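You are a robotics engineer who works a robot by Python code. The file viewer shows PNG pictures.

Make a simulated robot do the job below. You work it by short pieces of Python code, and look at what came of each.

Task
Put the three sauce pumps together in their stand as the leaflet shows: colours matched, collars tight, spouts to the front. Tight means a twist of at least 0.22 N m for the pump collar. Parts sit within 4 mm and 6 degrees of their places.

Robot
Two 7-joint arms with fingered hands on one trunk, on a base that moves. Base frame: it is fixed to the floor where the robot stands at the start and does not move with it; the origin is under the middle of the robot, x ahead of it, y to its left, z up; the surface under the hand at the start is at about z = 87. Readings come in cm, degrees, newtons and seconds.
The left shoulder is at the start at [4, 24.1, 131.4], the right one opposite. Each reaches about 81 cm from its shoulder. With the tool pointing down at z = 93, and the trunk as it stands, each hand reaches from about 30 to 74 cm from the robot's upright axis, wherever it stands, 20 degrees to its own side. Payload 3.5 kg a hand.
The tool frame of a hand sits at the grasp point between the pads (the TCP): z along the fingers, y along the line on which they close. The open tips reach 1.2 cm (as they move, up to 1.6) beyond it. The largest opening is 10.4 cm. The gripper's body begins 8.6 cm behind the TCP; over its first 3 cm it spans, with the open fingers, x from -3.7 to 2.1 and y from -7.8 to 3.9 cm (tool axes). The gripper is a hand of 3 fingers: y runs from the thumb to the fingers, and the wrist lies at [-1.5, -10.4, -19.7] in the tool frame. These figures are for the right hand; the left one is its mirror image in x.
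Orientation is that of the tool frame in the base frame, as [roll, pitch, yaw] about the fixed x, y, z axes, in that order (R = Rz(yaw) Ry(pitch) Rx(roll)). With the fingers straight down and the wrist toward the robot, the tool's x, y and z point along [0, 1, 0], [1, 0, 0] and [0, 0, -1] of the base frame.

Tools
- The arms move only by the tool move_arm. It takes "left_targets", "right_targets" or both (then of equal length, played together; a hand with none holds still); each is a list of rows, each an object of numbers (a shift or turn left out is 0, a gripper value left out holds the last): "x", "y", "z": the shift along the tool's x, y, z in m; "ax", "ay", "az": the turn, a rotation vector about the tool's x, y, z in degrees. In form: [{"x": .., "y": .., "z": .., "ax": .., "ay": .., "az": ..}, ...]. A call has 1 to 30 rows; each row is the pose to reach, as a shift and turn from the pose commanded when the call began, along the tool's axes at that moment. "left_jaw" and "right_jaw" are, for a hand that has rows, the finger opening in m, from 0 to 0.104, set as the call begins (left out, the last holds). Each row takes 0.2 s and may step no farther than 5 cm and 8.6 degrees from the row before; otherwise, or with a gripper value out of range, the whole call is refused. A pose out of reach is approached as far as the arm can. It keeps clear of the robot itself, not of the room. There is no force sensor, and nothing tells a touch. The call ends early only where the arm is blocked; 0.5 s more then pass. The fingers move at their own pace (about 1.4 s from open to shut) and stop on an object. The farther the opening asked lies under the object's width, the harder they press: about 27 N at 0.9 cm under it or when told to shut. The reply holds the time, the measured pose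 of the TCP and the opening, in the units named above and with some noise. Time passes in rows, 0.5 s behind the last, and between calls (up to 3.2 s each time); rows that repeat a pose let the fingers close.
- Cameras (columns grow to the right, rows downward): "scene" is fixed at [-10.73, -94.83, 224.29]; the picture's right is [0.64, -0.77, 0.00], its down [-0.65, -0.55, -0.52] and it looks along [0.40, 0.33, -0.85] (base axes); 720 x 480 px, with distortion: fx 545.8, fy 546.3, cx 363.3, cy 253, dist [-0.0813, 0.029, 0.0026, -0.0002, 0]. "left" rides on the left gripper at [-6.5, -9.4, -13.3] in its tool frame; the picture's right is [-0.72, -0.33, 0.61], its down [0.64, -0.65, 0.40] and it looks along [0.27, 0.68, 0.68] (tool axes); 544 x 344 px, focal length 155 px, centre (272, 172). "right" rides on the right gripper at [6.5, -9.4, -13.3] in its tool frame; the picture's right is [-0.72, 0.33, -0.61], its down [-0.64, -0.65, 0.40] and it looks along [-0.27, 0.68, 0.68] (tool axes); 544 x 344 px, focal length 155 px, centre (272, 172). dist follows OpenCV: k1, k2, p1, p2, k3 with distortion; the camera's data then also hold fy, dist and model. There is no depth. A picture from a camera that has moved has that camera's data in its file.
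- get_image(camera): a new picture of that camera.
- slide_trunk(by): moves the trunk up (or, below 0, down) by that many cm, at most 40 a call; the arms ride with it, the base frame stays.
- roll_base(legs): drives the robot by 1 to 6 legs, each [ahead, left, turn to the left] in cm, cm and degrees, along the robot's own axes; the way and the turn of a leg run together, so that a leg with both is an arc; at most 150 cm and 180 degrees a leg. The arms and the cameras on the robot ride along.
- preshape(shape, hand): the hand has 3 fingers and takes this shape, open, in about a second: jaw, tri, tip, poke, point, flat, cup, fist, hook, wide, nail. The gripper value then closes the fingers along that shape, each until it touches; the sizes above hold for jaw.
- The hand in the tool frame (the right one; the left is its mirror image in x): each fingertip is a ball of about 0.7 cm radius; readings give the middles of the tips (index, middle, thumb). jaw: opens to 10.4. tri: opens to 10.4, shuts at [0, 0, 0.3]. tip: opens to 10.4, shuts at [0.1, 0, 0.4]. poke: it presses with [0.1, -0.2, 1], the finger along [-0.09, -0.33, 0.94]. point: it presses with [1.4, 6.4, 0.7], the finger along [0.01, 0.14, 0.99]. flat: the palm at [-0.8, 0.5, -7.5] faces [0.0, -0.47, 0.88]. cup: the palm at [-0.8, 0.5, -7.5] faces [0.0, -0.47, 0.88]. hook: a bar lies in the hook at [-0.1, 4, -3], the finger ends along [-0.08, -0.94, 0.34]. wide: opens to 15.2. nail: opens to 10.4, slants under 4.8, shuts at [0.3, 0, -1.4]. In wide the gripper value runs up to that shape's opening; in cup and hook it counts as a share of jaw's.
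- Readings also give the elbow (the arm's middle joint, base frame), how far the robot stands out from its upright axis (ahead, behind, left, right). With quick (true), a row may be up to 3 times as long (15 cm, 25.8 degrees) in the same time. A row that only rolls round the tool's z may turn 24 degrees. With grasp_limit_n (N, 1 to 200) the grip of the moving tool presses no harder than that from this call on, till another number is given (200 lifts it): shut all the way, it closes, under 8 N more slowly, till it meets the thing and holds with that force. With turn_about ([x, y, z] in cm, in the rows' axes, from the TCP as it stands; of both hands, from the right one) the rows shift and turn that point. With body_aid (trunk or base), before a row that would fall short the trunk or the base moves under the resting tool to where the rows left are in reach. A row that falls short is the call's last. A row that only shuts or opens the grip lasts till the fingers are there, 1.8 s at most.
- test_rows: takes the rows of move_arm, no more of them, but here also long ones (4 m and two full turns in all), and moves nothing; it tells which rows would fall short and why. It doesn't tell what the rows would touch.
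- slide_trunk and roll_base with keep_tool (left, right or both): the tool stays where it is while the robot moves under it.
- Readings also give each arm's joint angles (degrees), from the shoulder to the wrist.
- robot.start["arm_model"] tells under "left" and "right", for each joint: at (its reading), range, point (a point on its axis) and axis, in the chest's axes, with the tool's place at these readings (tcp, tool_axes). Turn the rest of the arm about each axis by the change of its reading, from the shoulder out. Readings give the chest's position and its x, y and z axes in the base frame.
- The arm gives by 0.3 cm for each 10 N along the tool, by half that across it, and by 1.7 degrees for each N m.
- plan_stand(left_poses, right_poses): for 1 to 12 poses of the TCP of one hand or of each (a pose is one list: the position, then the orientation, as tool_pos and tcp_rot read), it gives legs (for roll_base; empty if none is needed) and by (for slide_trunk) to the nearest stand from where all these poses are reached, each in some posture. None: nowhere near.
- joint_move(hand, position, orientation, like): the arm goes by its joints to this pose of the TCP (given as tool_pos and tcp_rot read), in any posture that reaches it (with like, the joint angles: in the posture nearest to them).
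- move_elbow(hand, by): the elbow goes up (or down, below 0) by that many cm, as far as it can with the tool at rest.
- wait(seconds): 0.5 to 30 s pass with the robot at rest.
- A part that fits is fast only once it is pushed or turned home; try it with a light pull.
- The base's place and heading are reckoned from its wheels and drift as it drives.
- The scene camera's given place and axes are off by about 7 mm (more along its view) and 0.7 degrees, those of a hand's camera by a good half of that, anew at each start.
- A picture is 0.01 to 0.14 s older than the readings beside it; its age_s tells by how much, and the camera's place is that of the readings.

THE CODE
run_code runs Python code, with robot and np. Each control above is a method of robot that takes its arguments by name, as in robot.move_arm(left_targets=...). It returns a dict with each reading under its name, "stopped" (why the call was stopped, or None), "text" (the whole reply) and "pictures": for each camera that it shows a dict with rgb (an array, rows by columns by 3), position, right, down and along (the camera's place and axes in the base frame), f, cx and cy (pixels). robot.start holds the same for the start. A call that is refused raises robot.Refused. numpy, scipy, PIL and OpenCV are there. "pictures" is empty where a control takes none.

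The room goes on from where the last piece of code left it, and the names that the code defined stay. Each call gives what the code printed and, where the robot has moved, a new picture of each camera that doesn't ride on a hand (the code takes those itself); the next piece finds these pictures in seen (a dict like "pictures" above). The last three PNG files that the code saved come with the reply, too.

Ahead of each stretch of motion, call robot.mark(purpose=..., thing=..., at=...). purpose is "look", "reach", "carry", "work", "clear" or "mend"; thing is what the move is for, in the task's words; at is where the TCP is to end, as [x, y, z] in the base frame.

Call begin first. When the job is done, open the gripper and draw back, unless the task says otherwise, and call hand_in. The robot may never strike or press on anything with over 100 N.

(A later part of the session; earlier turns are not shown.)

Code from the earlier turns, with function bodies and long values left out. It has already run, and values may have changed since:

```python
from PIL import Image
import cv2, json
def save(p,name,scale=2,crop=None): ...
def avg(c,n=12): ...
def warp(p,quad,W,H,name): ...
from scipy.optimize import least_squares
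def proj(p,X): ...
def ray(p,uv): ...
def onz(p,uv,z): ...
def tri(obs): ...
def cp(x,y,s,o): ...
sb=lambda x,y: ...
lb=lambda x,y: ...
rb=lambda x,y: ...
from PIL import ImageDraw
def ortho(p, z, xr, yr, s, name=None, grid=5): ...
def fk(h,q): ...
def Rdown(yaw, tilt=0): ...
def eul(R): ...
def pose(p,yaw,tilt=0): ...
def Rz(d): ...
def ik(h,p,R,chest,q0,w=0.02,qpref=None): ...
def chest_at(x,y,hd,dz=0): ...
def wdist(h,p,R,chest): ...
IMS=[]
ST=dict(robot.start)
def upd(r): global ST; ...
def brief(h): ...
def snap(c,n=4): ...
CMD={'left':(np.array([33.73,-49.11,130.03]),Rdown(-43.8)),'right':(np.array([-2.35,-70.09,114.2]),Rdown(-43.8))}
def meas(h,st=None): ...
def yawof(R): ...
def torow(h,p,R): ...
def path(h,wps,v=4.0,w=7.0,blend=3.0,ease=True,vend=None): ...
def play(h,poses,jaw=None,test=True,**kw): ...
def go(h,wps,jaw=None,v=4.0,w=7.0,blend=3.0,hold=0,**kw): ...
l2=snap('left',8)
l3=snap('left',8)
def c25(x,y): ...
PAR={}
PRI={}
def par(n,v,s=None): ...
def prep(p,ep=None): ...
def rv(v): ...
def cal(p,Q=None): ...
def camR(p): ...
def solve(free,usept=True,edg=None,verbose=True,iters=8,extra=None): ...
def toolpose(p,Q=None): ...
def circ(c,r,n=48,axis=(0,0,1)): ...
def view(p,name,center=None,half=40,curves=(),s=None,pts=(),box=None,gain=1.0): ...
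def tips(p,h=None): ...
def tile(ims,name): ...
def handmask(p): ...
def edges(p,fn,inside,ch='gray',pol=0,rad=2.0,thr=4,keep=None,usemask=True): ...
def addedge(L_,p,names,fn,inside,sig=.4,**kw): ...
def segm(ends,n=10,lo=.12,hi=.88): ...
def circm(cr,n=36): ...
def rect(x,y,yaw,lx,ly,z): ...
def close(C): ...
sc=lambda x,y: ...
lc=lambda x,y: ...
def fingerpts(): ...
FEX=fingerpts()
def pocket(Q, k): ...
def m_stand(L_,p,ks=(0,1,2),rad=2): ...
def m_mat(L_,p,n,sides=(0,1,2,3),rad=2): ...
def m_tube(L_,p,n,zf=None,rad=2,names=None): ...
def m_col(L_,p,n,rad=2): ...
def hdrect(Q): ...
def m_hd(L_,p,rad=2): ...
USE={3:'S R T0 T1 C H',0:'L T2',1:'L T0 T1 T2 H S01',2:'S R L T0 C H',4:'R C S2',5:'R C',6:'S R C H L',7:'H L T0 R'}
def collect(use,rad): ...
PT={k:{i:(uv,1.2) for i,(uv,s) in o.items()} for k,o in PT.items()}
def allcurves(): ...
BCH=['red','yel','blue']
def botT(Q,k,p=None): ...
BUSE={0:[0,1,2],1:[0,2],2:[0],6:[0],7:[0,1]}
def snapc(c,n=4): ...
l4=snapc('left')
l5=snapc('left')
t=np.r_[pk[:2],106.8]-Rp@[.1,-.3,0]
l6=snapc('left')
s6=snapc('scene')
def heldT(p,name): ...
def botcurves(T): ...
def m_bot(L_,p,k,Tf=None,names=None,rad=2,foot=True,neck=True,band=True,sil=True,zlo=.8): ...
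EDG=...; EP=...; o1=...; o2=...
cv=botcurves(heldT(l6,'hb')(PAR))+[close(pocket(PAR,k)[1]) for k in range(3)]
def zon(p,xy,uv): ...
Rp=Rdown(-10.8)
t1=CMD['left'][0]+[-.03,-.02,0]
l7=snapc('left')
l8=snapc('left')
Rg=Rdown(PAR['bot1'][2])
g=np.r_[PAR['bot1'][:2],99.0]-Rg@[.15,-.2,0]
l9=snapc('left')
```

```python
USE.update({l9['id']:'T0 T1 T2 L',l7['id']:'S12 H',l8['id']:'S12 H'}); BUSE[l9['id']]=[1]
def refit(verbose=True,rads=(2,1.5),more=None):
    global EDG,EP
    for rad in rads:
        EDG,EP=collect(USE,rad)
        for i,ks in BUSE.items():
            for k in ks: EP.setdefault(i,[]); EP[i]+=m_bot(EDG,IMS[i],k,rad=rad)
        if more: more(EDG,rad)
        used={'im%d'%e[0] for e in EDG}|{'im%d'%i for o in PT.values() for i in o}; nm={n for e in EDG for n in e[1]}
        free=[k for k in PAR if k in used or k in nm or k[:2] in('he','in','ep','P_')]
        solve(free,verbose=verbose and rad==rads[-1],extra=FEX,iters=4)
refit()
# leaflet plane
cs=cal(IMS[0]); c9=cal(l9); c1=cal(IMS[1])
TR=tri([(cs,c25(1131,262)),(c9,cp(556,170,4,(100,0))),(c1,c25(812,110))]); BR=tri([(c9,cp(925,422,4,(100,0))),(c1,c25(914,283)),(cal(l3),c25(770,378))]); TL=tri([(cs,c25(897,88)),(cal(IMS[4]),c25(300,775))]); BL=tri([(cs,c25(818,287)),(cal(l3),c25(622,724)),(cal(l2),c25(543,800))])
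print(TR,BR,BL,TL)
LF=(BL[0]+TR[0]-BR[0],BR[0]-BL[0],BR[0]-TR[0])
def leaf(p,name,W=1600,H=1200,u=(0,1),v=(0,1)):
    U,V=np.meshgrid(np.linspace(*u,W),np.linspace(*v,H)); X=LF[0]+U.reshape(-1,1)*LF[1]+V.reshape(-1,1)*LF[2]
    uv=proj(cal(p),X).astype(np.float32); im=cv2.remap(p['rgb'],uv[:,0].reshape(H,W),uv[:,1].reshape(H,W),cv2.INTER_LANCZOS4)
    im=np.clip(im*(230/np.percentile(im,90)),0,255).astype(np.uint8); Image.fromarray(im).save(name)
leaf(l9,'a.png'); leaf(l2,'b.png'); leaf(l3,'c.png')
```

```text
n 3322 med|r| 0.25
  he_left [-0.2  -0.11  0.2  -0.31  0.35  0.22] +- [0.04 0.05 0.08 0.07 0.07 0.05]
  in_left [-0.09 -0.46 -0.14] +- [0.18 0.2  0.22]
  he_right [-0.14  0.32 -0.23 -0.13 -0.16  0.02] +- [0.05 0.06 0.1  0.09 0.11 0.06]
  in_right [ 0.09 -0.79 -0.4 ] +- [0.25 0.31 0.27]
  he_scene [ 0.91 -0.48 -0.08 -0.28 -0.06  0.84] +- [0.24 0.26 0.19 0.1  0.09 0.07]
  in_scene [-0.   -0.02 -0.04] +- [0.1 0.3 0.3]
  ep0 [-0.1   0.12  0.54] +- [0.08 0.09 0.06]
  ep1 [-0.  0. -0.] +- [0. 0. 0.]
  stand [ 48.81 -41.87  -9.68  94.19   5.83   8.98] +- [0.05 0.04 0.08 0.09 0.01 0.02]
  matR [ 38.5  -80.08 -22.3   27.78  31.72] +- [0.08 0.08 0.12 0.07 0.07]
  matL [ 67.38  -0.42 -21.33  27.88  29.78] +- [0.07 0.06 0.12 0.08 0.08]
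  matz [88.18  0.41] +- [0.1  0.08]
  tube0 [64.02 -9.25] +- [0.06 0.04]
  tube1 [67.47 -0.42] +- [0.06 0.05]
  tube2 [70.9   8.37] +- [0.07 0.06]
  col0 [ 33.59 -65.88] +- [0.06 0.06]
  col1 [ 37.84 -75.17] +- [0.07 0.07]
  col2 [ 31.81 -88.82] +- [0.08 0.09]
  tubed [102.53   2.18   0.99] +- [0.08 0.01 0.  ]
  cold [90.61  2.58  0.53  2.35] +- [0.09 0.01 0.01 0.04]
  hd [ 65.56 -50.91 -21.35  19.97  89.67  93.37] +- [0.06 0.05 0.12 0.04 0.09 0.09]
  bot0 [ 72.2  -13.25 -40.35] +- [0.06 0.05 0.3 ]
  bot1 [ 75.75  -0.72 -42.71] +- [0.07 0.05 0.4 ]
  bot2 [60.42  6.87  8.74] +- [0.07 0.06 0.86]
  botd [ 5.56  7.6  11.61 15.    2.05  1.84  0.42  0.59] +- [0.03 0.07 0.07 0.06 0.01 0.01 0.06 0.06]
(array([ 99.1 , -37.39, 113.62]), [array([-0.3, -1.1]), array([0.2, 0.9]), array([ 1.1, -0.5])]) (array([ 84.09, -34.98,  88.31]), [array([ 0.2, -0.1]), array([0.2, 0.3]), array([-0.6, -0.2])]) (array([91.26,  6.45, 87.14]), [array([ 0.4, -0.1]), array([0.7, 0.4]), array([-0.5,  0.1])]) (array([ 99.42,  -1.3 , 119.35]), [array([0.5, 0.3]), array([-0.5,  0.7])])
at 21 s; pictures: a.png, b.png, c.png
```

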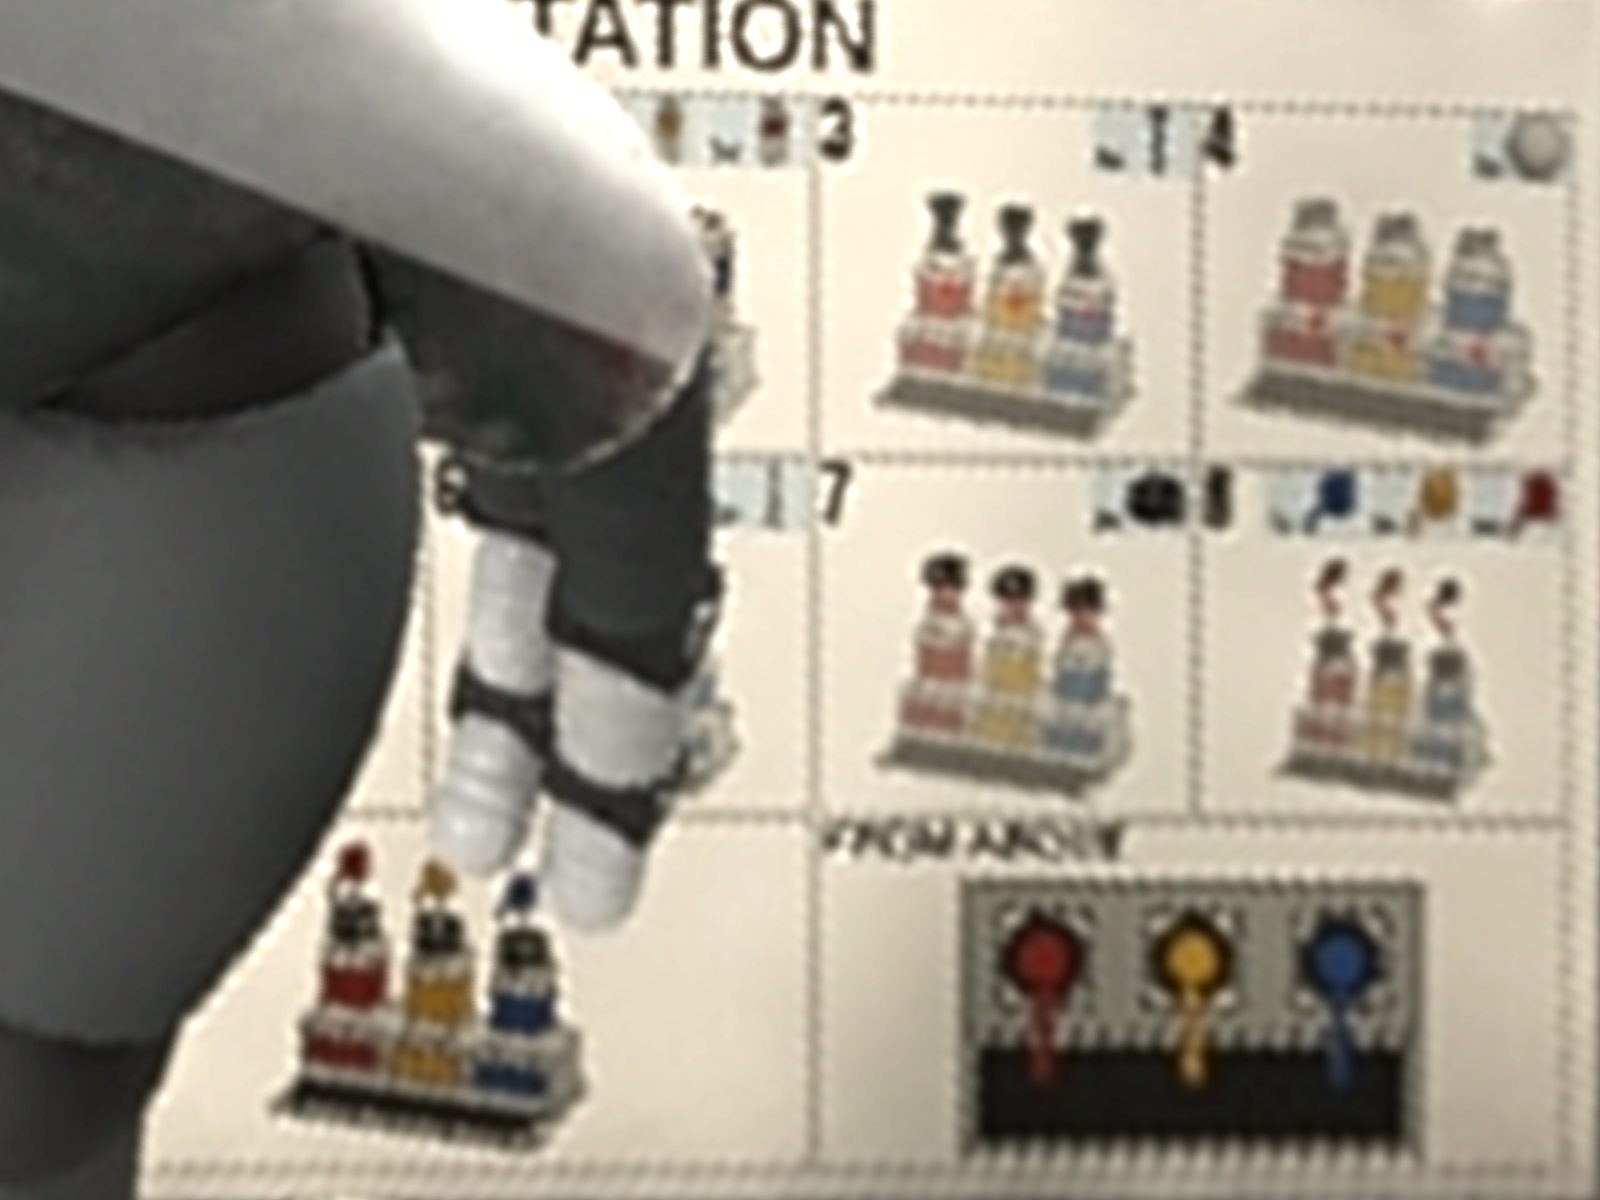

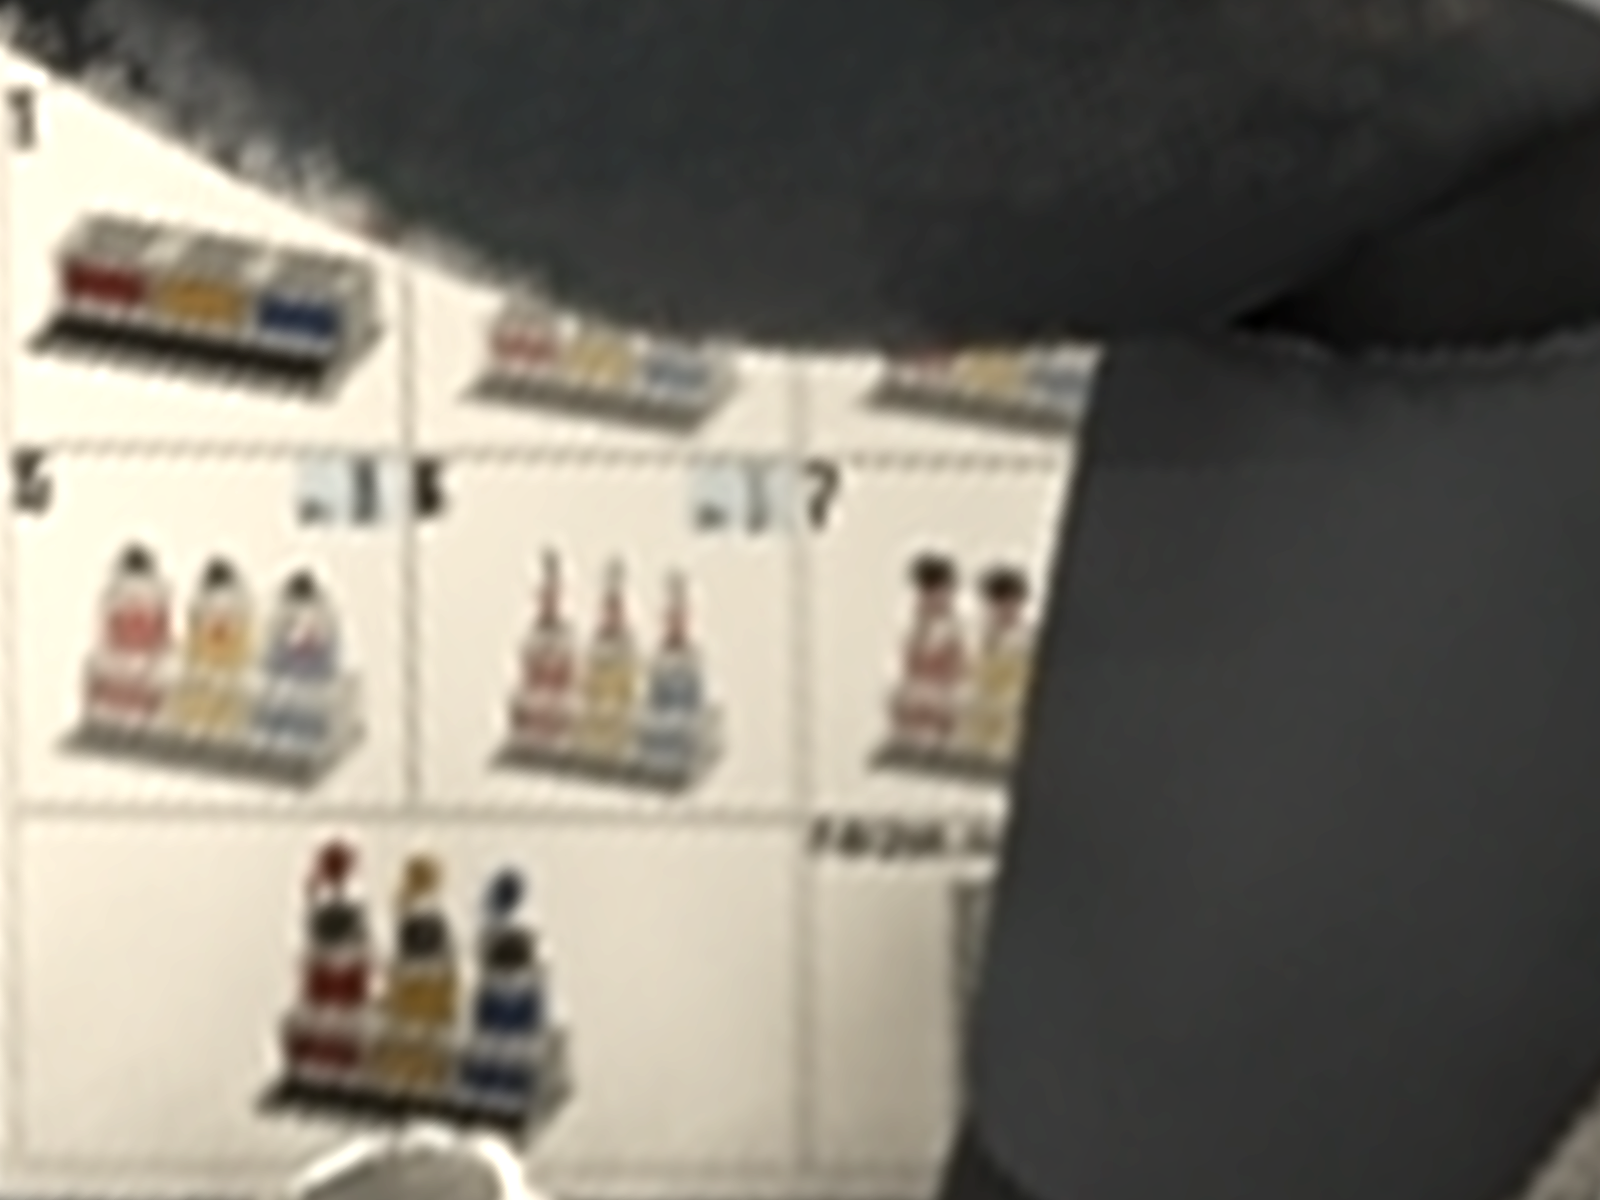

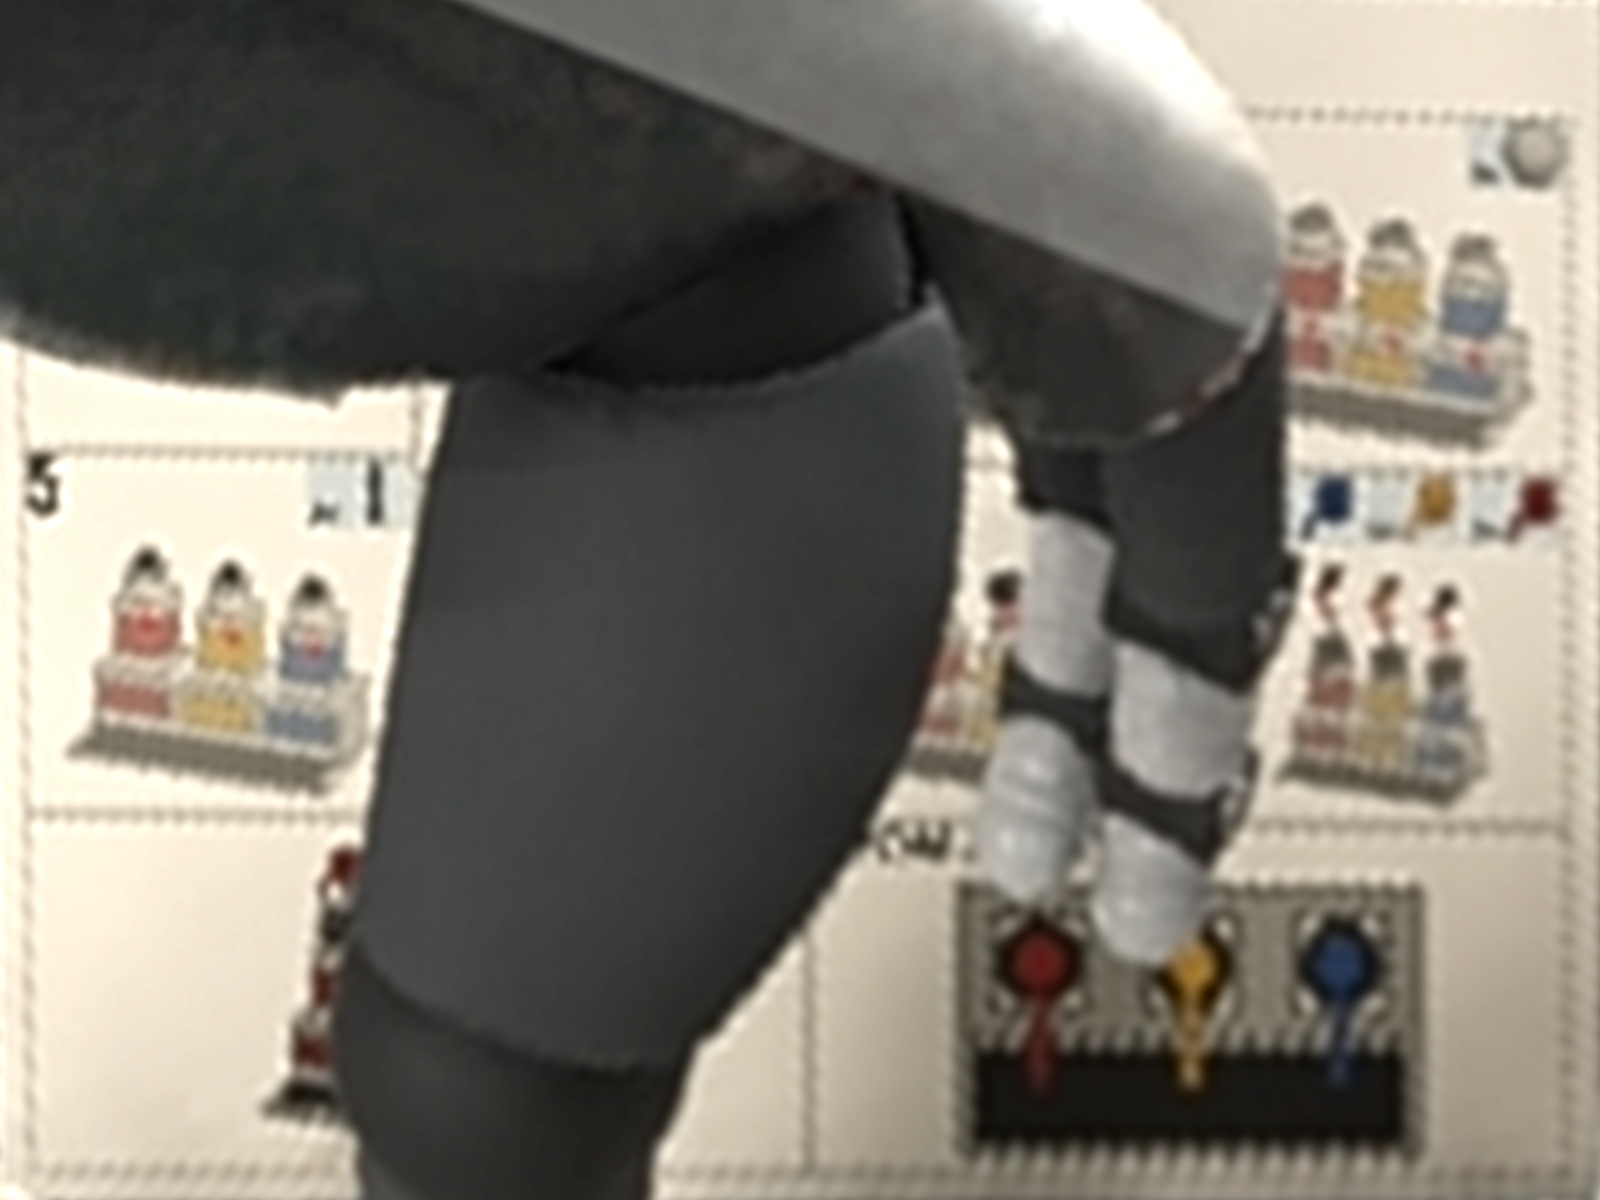

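```python
def heldfit(k,pl,ps,init=(.2,-.28,10.8,0,0,-1)):
    n='hb%d'%k; par(n,init,[.3,.4,.1,2,2,2])
    for rad in (3,2,1.5):
        E=[]; o1=m_bot(E,pl,k,heldT(pl,n),[n],rad=rad); o2=m_bot(E,ps,k,heldT(pl,n),[n,'im%d'%pl['id']],rad=rad,neck=False)
        m_hd(E,pl); o1+=m_stand(E,pl,[j for j in range(3) if j>k])
        solve([n,'im%d'%pl['id']],usept=False,edg=E,verbose=rad==1.5)
    T=heldT(pl,n)(PAR); cv=botcurves(T)+[close(pocket(PAR,k)[1])]
    tile([view(pl,None,box=(225,140,375,290),curves=cv,pts=o1,s=6),view(ps,None,center=T[0]+[0,0,5],half=45,curves=cv,pts=o2,s=10)],'a.png')
    print('foot',T[0],'yaw %.1f'%np.degrees(np.arctan2(T[1][1,0],T[1][0,0])),'axis',T[1][:,2],'pocket',pocket(PAR,k)[0]); return T
go('left',[(g,Rg)],v=3)
go('left',[(g,Rg)],jaw=0)
print(ST['left_fingertips'])
Rp=Rdown(-10.6); t=np.r_[pocket(PAR,1)[0][:2],106.8]-Rp@[.2,-.28,0]
robot.mark(purpose='carry',thing='mustard bottle',at=[t[0],t[1],99.2])
go('left',[(g+[0,0,6],Rg),((70,-22,109),Rdown(-28)),((57.5,-41.5,108.5),Rp),(t,Rp)],v=3.5)
print(ST['left_fingertips'])
l10=snapc('left'); s10=snapc('scene'); T=heldfit(1,l10,s10)
```

```text
t 22.1 left rows 4 cmd [75.79 -0.96 99.  ] yaw -42.8 err [-0.04  0.02 -0.02] [-0.21 -0.08  0.03] w 8.08 q [ 58  86 -77  77 103 -31 -16] chz 131.54
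  NOTE ["left joints allow a turn about the tool's z of: [50.0, 0.0]"]
t 23.8 left rows 1 cmd [75.79 -0.96 99.  ] yaw -42.8 err [-0.04  0.   -0.05] [-0.07 -0.07  0.03] w 5.48 q [ 58  86 -77  77 103 -31 -16] chz 131.53
  NOTE ["left joints allow a turn about the tool's z of: [50.0, 0.0]"]
[[-0.59, 3.14, 0.45], [1.23, 3.21, 0.36], [0.05, -3.8, 0.35]]
t 28.0 left rows 19 cmd [ 49.04 -42.12 106.8 ] yaw -10.6 err [-0.06 -0.16 -0.07] [0. 0. 0.] w 4.78 q [  75   21  -76   95   36 -105   96] chz 131.44
  NOTE ["left joints allow a turn about the tool's z of: [160.0, -80.0]"]
[[-0.57, 2.87, 0.36], [1.09, 2.92, 0.35], [0.14, -3.53, 0.26]]
n 169 med|r| 0.21
  hb1 [-0.06 -0.44 10.85  0.35 -2.08 -0.1 ] +- [0.02 0.02 0.07 0.28 0.16 0.39]
foot [ 48.64 -42.21  95.88] yaw -10.6 axis [0.01 0.04 1.  ] pocket [ 48.81 -41.87  94.19]
at 28 s; pictures: scene, a.png
```

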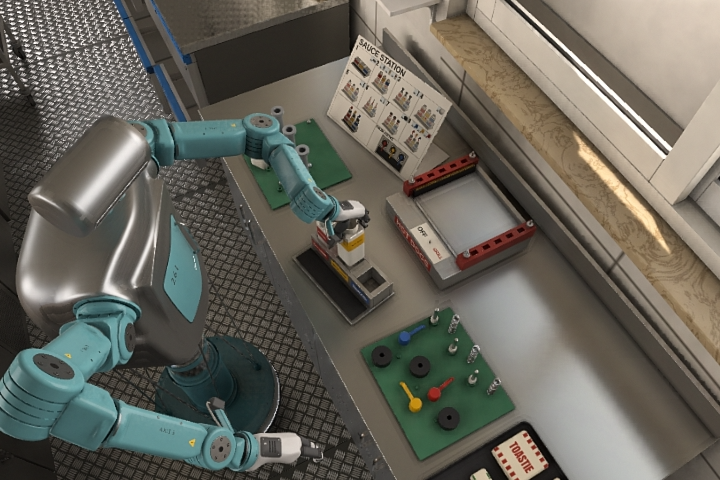

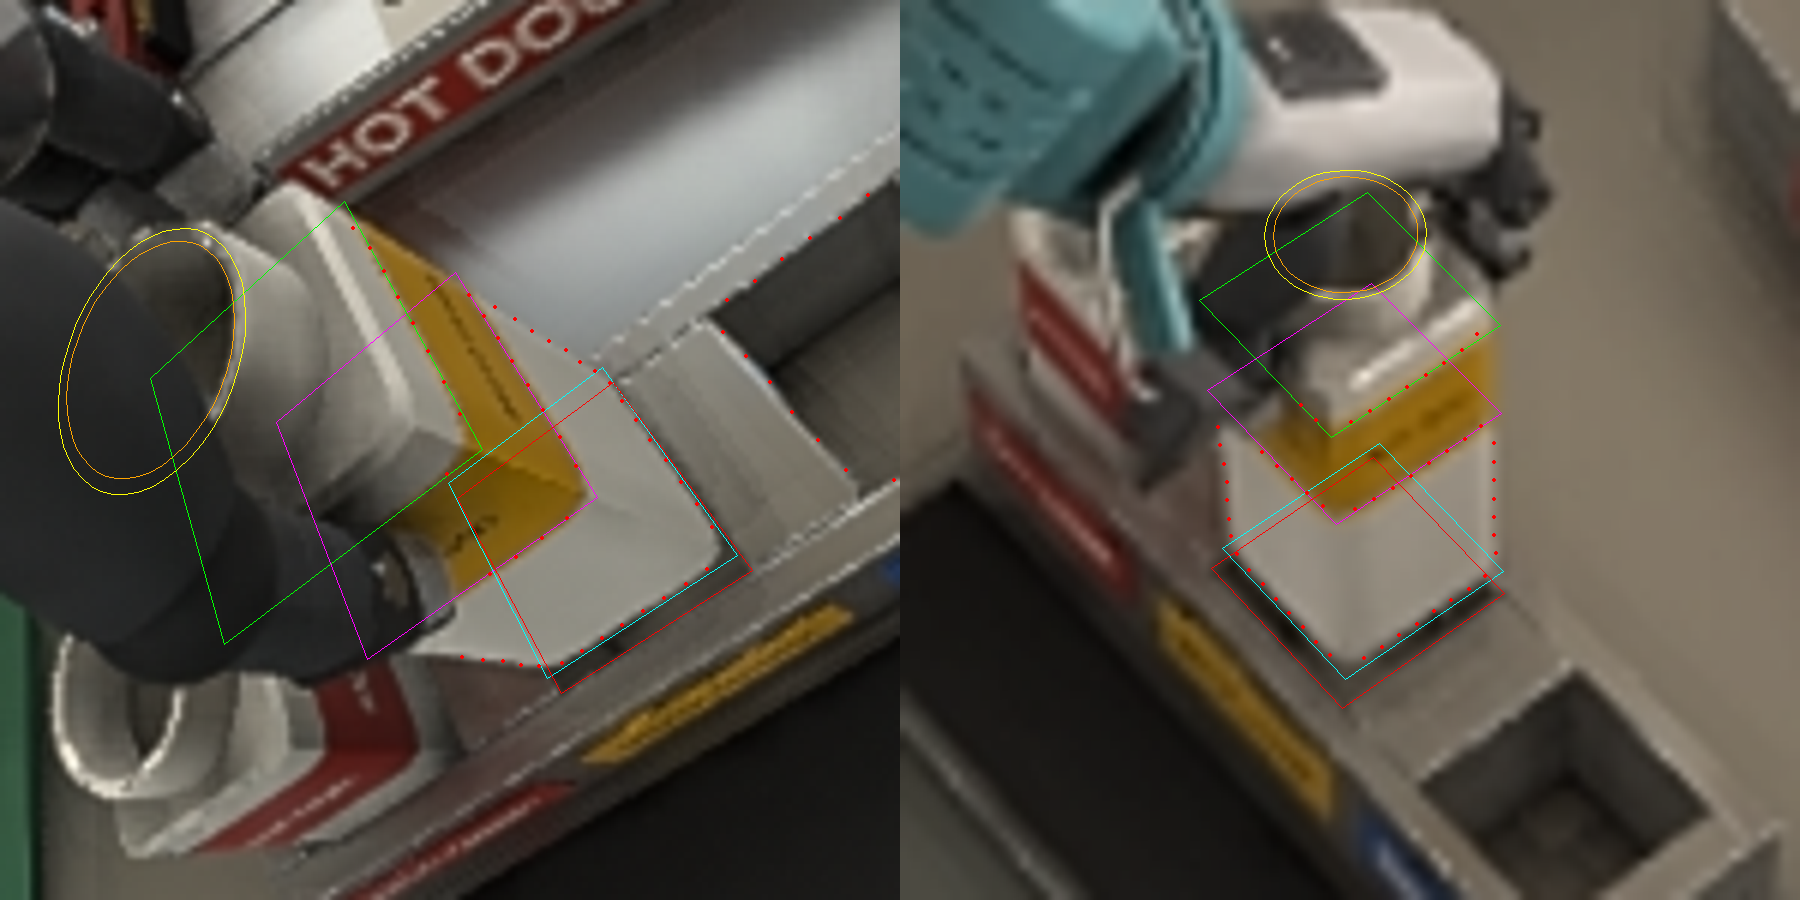

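```python
def corr(h,T,pd,Rd):
    """commanded pose that takes the held part from T=(p,R) to (pd,Rd)"""
    p,R=CMD[h]; D=Rd@T[1].T; return np.array(pd)+D@(p-T[0]),D@R
def seatbottle(k,T):
    c=pocket(PAR,k)[0]; Rd=rv([0,0,PAR['stand'][2]])
    w=[corr('left',T,np.r_[c[:2],z],Rd) for z in (95.2,94.5,93.7,92.3,90.6,89.2,88.55,88.3)]
    play('left',w)
seatbottle(1,T)
l11=snapc('left')
p0,R0=CMD['left']
robot.mark(purpose='clear',thing='mustard bottle',at=[p0[0],p0[1],108])
go('left',[CMD['left']],jaw=7.8)
Rg=Rdown(PAR['bot2'][2]); g=np.r_[PAR['bot2'][:2],99.0]-Rg@[.15,-.2,0]
robot.mark(purpose='reach',thing='mayo bottle',at=g.tolist())
go('left',[(p0+[0,0,10],R0),(g+[0,0,9],Rg)])
l12=snapc('left'); s12=snapc('scene')
view(l11,'a.png',box=(225,110,405,300),curves=botcurves(heldT(l11,'hb1')(PAR))+[close(pocket(PAR,k)[1]) for k in range(3)],s=6)
view(l12,'b.png',box=(100,0,544,344),curves=botcurves(botT(PAR,2))+allcurves(),s=4)
```

```text
t 30.1 left rows 8 cmd [ 49.07 -42.16  99.22] yaw -9.7 err [-0.   -0.14 -0.1 ] [-0.07 -0.12  0.01] w 4.78 q [ 70  19 -81  88  31 -99  98] chz 131.55
  NOTE ["left joints allow a turn about the tool's z of: [150.0, -70.0]"]
t 31.4 left rows 1 cmd [ 49.07 -42.16  99.22] yaw -9.7 err [ 0.01 -0.14 -0.12] [-0.27 -0.08  0.11] w 7.97 q [ 70  19 -81  88  31 -99  98] chz 131.55
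  NOTE ["left joints allow a turn about the tool's z of: [150.0, -70.0]"]
t 35.3 left rows 17 cmd [ 60.64   6.76 108.  ] yaw 8.7 err [-0.09 -0.04 -0.05] [ 0.08  0.11 -0.04] w 7.95 q [ 74 117 -86 132  50 -66  82] chz 131.47
  NOTE ["left joints allow a turn about the tool's z of: [40.0, -70.0]"]
a.png box (225, 110, 405, 300) s 6
b.png box (100, 0, 544, 344) s 4
at 35 s; pictures: scene, a.png, b.png
```

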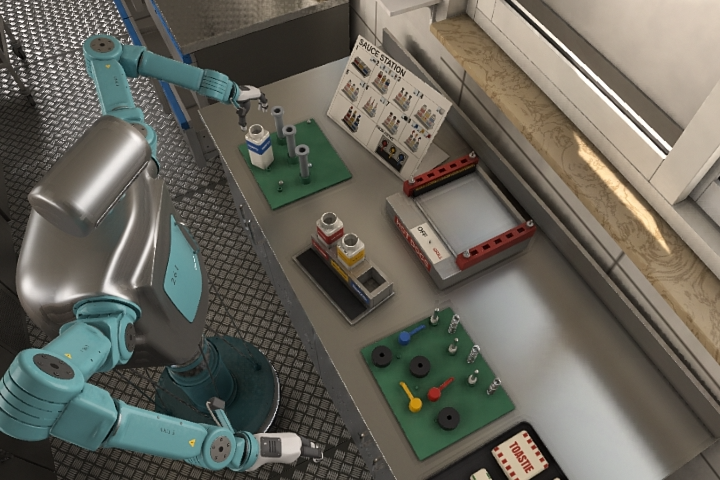

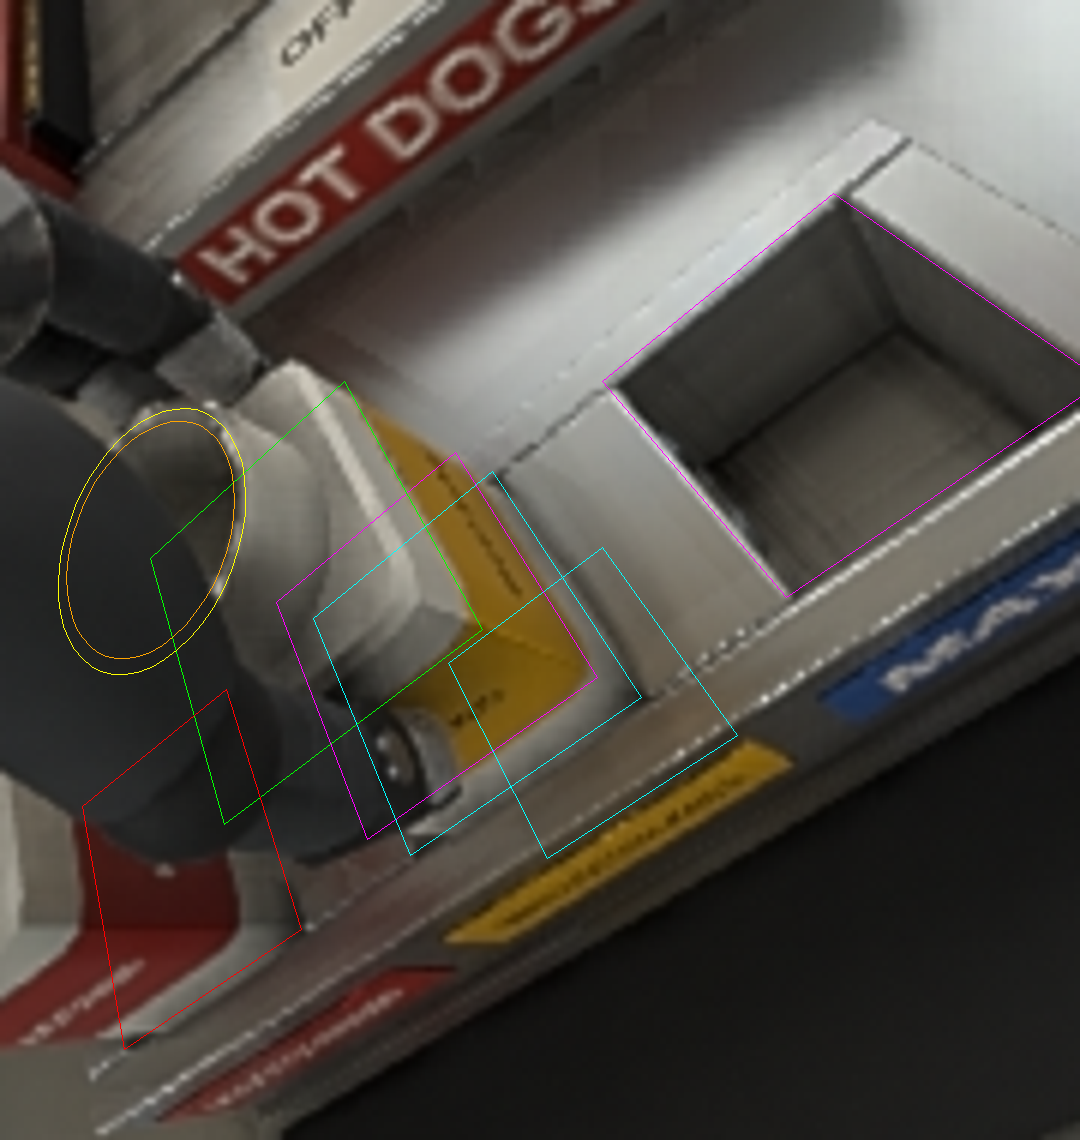

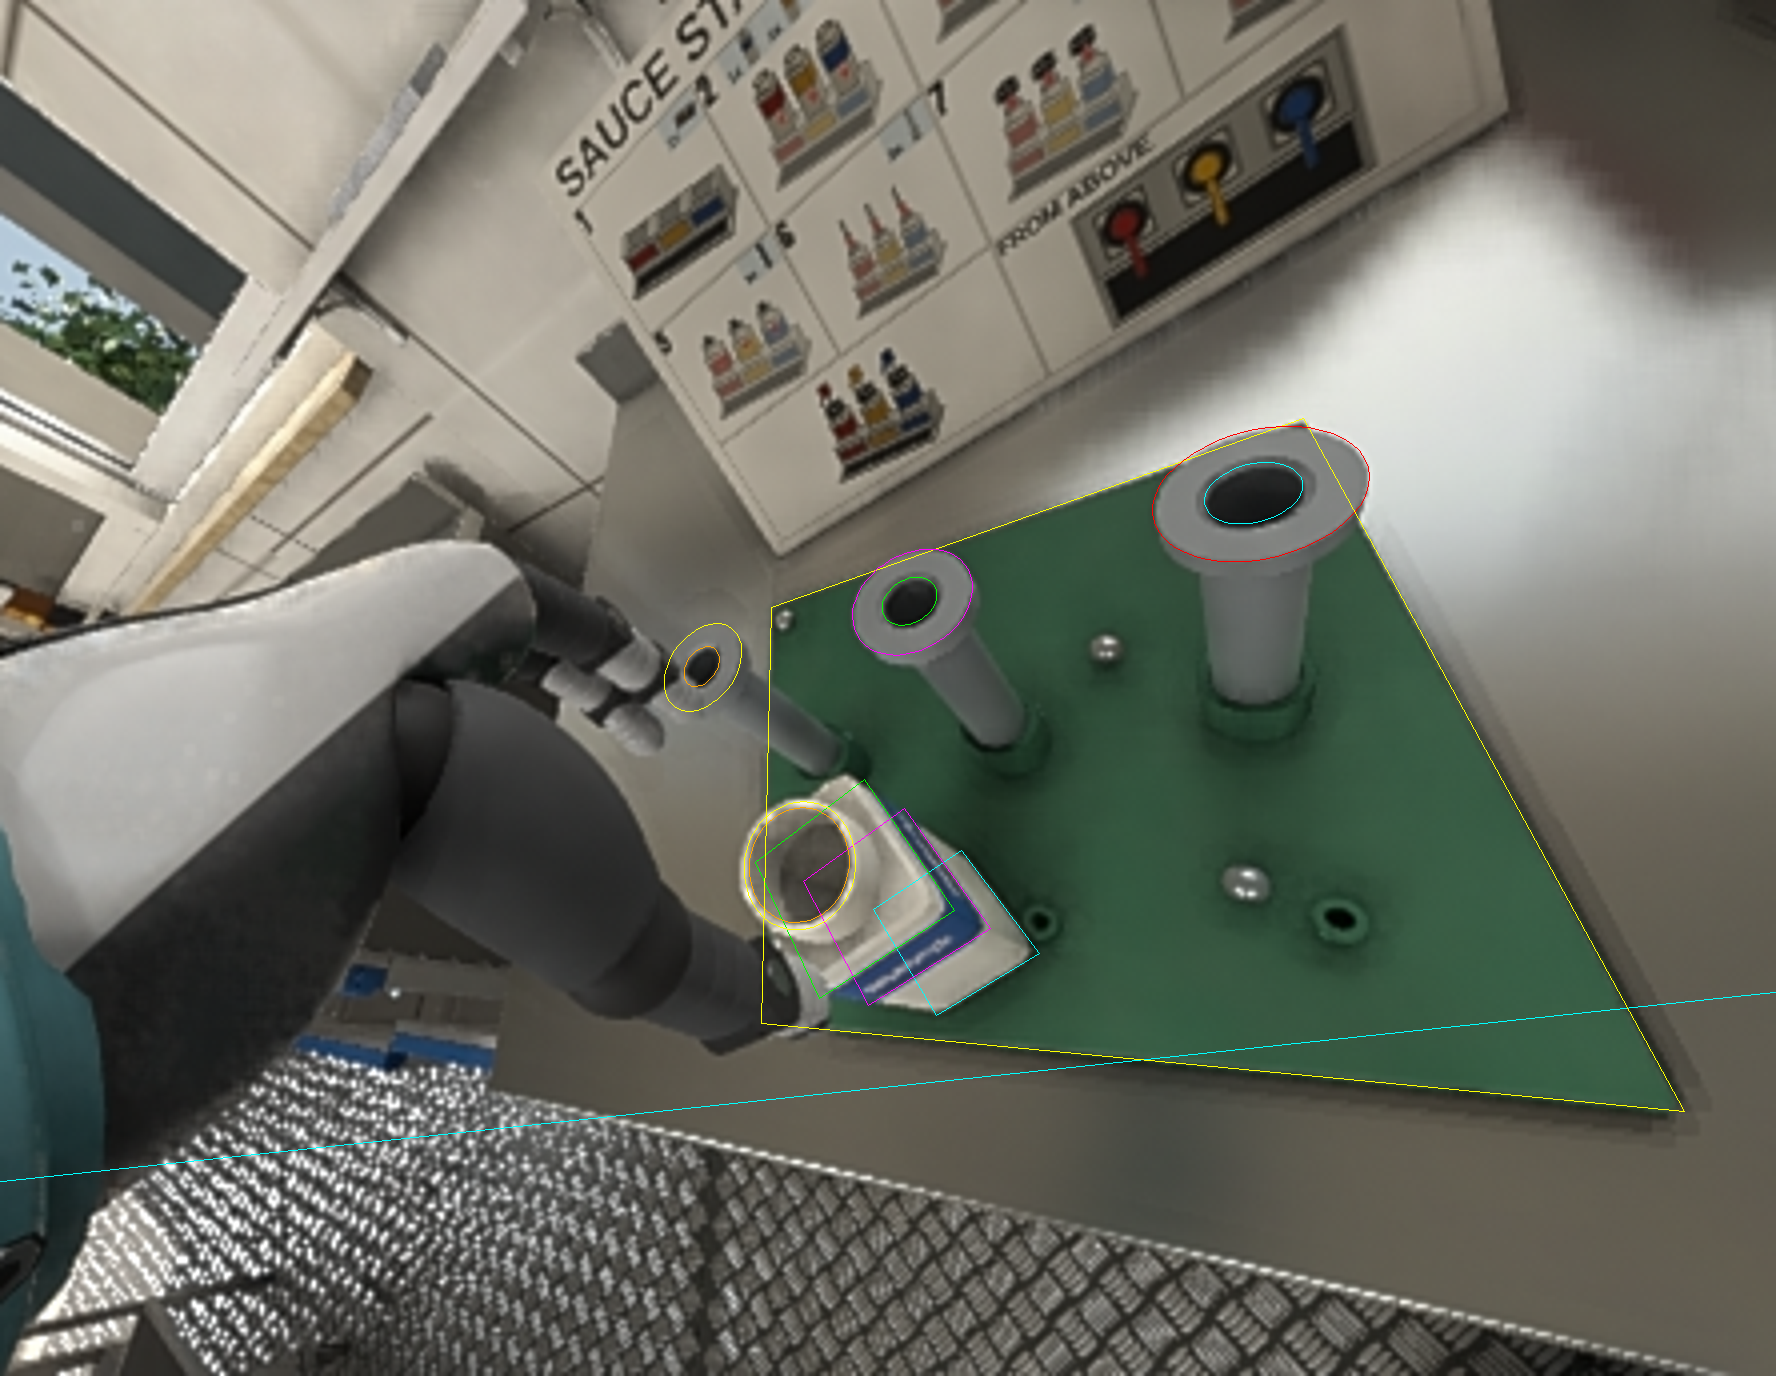

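```python
for k in list(PRI):
    if k.startswith('im'): PRI[k]=(PRI[k][0],np.array([.07]*3+[.1]*3))
_prep=prep
def prep(p,ep=None):
    _prep(p,ep)
    if p['cam']!='scene': PRI['im%d'%p['id']]=(np.zeros(6),np.array([.07]*3+[.1]*3))
USE.update({l12['id']:'T0 T1 T2 L',l11['id']:'S2 H',l10['id']:'S2 H'}); BUSE[l12['id']]=[2]
refit()
Rg=Rdown(PAR['bot2'][2]); g=np.r_[PAR['bot2'][:2],99.0]-Rg@[.2,-.2,0]
go('left',[(g,Rg)],v=3)
go('left',[(g,Rg)],jaw=0)
print(ST['left_fingertips'])
Rp=Rdown(-10.2); t=np.r_[pocket(PAR,2)[0][:2],106.8]-Rp@[.1,-.35,0]
robot.mark(purpose='carry',thing='mayo bottle',at=[t[0],t[1],99.2])
go('left',[(g+[-.3,0,6.5],Rg),((52.3,-22,116.3),Rdown(-12)),(t+[0,0,9.5],Rp),(t,Rp)],v=3.8)
print(ST['left_fingertips'])
l13=snapc('left'); s13=snapc('scene'); T=heldfit(2,l13,s13)
```

```text
n 3667 med|r| 0.25
  he_left [-0.19 -0.15  0.16 -0.31  0.34  0.24] +- [0.04 0.05 0.08 0.07 0.08 0.06]
  in_left [ 0.04 -0.4  -0.24] +- [0.18 0.2  0.21]
  he_right [-0.15  0.32 -0.24 -0.1  -0.22 -0.02] +- [0.06 0.07 0.1  0.12 0.13 0.09]
  in_right [ 0.02 -0.69 -0.42] +- [0.26 0.3  0.28]
  he_scene [ 0.93 -0.37 -0.14 -0.3  -0.06  0.85] +- [0.24 0.26 0.21 0.1  0.09 0.07]
  in_scene [-0.   -0.02 -0.04] +- [0.1 0.3 0.3]
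  ep0 [-0.16  0.06  0.57] +- [0.09 0.11 0.09]
  ep1 [-0.  0. -0.] +- [0. 0. 0.]
  stand [ 48.77 -41.91  -9.68  94.18   5.83   8.99] +- [0.05 0.04 0.08 0.09 0.01 0.02]
  matR [ 38.47 -80.15 -22.32  27.8   31.73] +- [0.08 0.08 0.12 0.07 0.08]
  matL [ 67.36  -0.45 -21.28  27.84  29.78] +- [0.07 0.06 0.1  0.06 0.08]
  matz [88.17  0.42] +- [0.1  0.08]
  tube0 [63.99 -9.27] +- [0.06 0.05]
  tube1 [67.44 -0.44] +- [0.06 0.05]
  tube2 [70.88  8.37] +- [0.07 0.06]
  col0 [ 33.55 -65.93] +- [0.06 0.06]
  col1 [ 37.81 -75.23] +- [0.07 0.07]
  col2 [ 31.77 -88.88] +- [0.08 0.09]
  tubed [102.52   2.19   0.99] +- [0.08 0.01 0.  ]
  cold [90.61  2.58  0.53  2.35] +- [0.09 0.01 0.01 0.04]
  hd [ 65.52 -50.94 -21.38  19.95  89.68  93.38] +- [0.07 0.05 0.12 0.04 0.1  0.09]
  bot0 [ 72.18 -13.27 -40.37] +- [0.06 0.05 0.3 ]
  bot1 [ 75.74  -0.73 -42.79] +- [0.07 0.06 0.41]
  bot2 [60.41  6.88  9.06] +- [0.06 0.06 0.45]
  botd [ 5.57  7.6  11.62 15.    2.05  1.85  0.41  0.61] +- [0.03 0.07 0.07 0.06 0.01 0.01 0.06 0.06]
t 36.6 left rows 4 cmd [60.64  6.71 99.  ] yaw 9.1 err [-0.06 -0.1  -0.02] [0.17 0.23 0.24] w 7.95 q [  70  108 -101  127   31  -57   98] chz 131.47
  NOTE ["left joints allow a turn about the tool's z of: [50.0, -100.0]"]
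t 38.3 left rows 1 cmd [60.64  6.71 99.  ] yaw 9.1 err [-0.05 -0.11  0.  ] [0.17 0.23 0.24] w 5.05 q [  70  108 -101  127   31  -57   98] chz 131.47
  NOTE ["left joints allow a turn about the tool's z of: [50.0, -100.0]"]
[[-0.68, 3.03, 0.37], [1.1, 3.09, 0.4], [-0.05, -3.61, 0.3]]
t 43.1 left rows 22 cmd [ 47.58 -50.93 106.8 ] yaw -10.2 err [ 0.11 -0.07  0.04] [-0.02 -0.1  -0.3 ] w 4.74 q [ 89   4 -94  68  51 -90  99] chz 131.57
  NOTE ["left joints allow a turn about the tool's z of: [130.0, -30.0]"]
[[-0.6, 2.9, 0.46], [1.12, 2.91, 0.42], [0.01, -3.53, 0.25]]
n 128 med|r| 0.28
  hb2 [ 0.21 -0.42 10.82  0.11 -0.06 -1.36] +- [0.02 0.02 0.08 0.22 0.17 0.4 ]
foot [ 47.31 -50.81  95.92] yaw -9.1 axis [0. 0. 1.] pocket [ 47.26 -50.77  94.18]
at 43 s; pictures: scene, a.png
```

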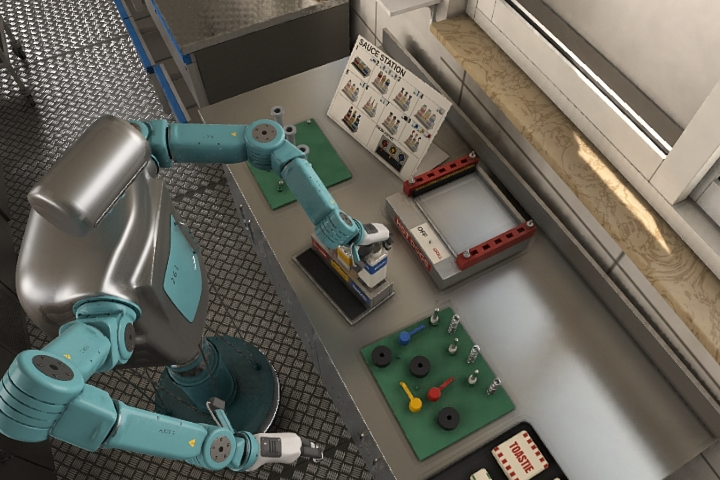

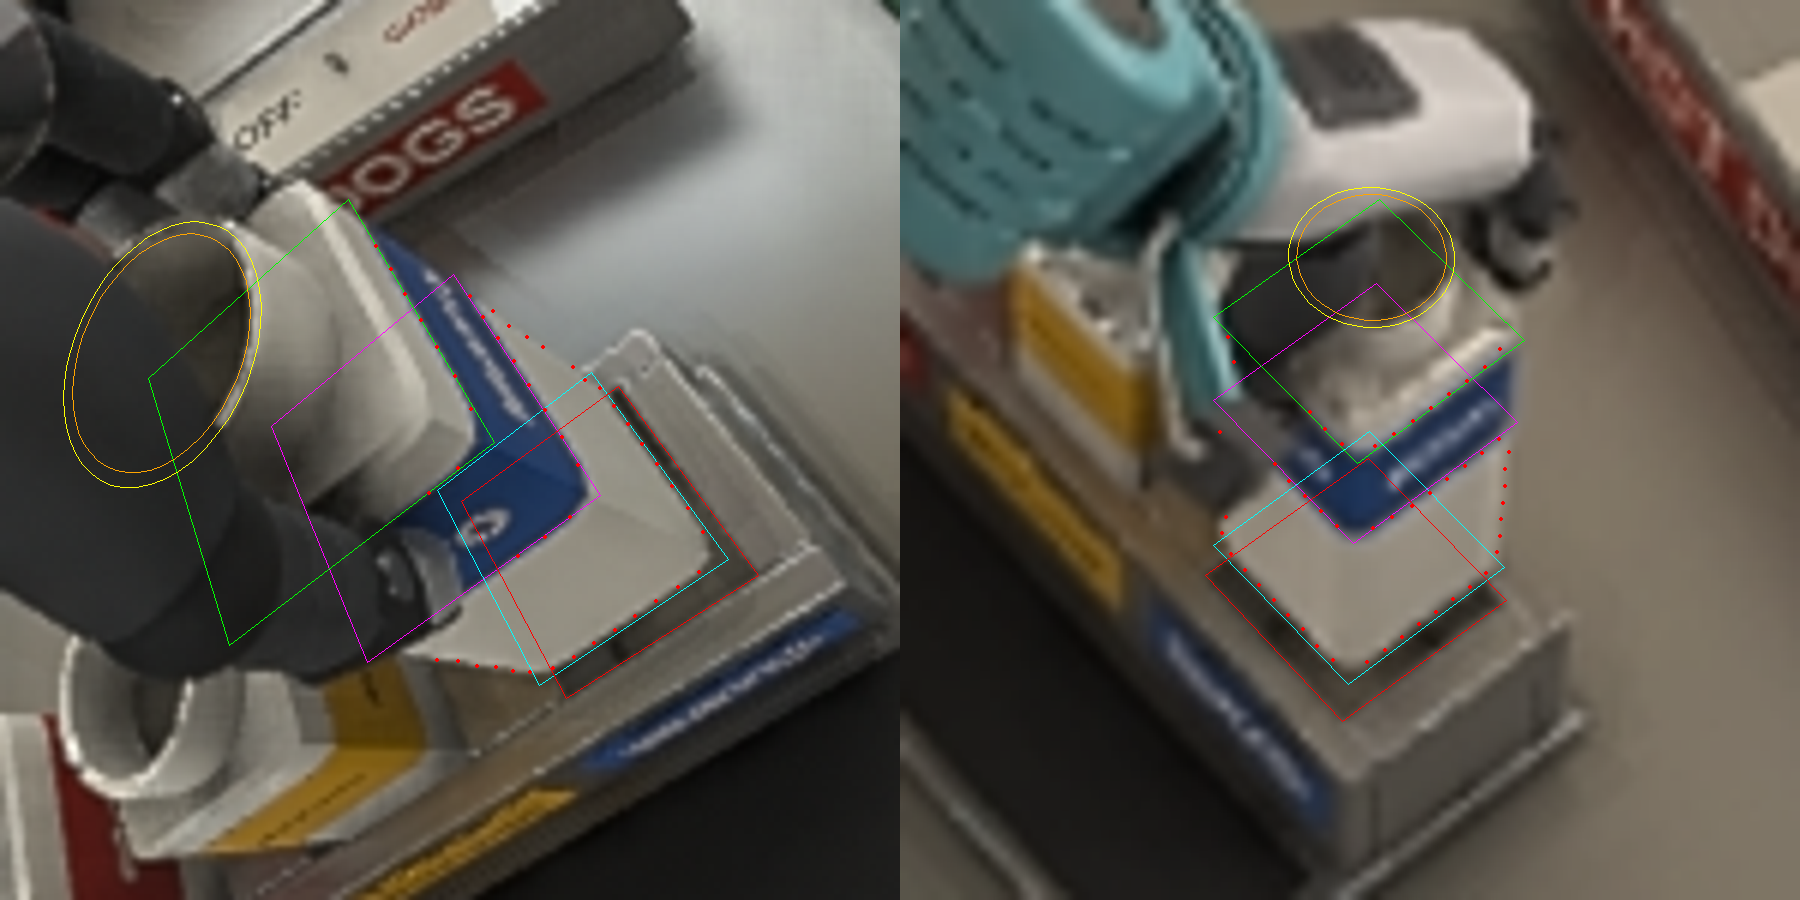

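```python
seatbottle(2,T)
l14=snapc('left')
p0,R0=CMD['left']
robot.mark(purpose='clear',thing='mayo bottle',at=[p0[0],p0[1],108])
go('left',[CMD['left']],jaw=7.4)
l15=snapc('left')
def side(p,xy,zr,hw,s=70,name=None,gain=1):
    """picture resampled onto the upright plane through xy that faces the camera"""
    c=cal(p); d=np.r_[np.array(xy)-c['position'][:2],0]; d/=np.linalg.norm(d); u=np.array([d[1],-d[0],0])
    H=int((zr[1]-zr[0])*s); W=int(2*hw*s); Z,U=np.meshgrid(zr[1]-(np.arange(H)+.5)/s,-hw+(np.arange(W)+.5)/s,indexing='ij')
    X=np.r_[xy,0]+U.reshape(-1,1)*u+Z.reshape(-1,1)*[0,0,1]; uv=proj(c,X).astype(np.float32)
    im=cv2.remap(p['rgb'],uv[:,0].reshape(H,W),uv[:,1].reshape(H,W),cv2.INTER_CUBIC)
    im=Image.fromarray((255*(im/255.)**(1/gain)).astype(np.uint8)); dr=ImageDraw.Draw(im,'RGBA')
    for z in np.arange(np.ceil(zr[0]),zr[1]): dr.line([(0,(zr[1]-z)*s),(W,(zr[1]-z)*s)],fill=(0,255,255,60)); dr.text((2,(zr[1]-z)*s),'%g'%z,fill='yellow')
    for a in np.arange(-int(hw),hw): dr.line([((a+hw)*s,0),((a+hw)*s,H)],fill=(0,255,255,60))
    if name: im.save(name)
    return im
tile([side(IMS[2],PAR['tube0'],(86,106),3,60),side(l2,PAR['tube0'],(86,106),3,60),side(l12,PAR['tube0'],(86,106),3,60),side(l12,PAR['tube2'],(86,106),3,60),side(IMS[2],PAR['tube1'],(86,106),3,60)],'a.png')
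save(l15,'b.png',3)
```

```text
t 45.2 left rows 8 cmd [ 47.52 -50.92  99.18] yaw -10.7 err [ 0.16 -0.14 -0.02] [-0.13 -0.03  0.25] w 4.74 q [ 81   2 -96  63  45 -84 101] chz 131.58
  NOTE ["left joints allow a turn about the tool's z of: [120.0, -30.0]"]
t 46.3 left rows 1 cmd [ 47.52 -50.92  99.18] yaw -10.7 err [ 0.15 -0.13 -0.05] [-0.13 -0.03  0.25] w 7.65 q [ 81   2 -96  63  45 -84 101] chz 131.57
  NOTE ["left joints allow a turn about the tool's z of: [120.0, -30.0]"]
at 46 s; pictures: scene, a.png, b.png
```

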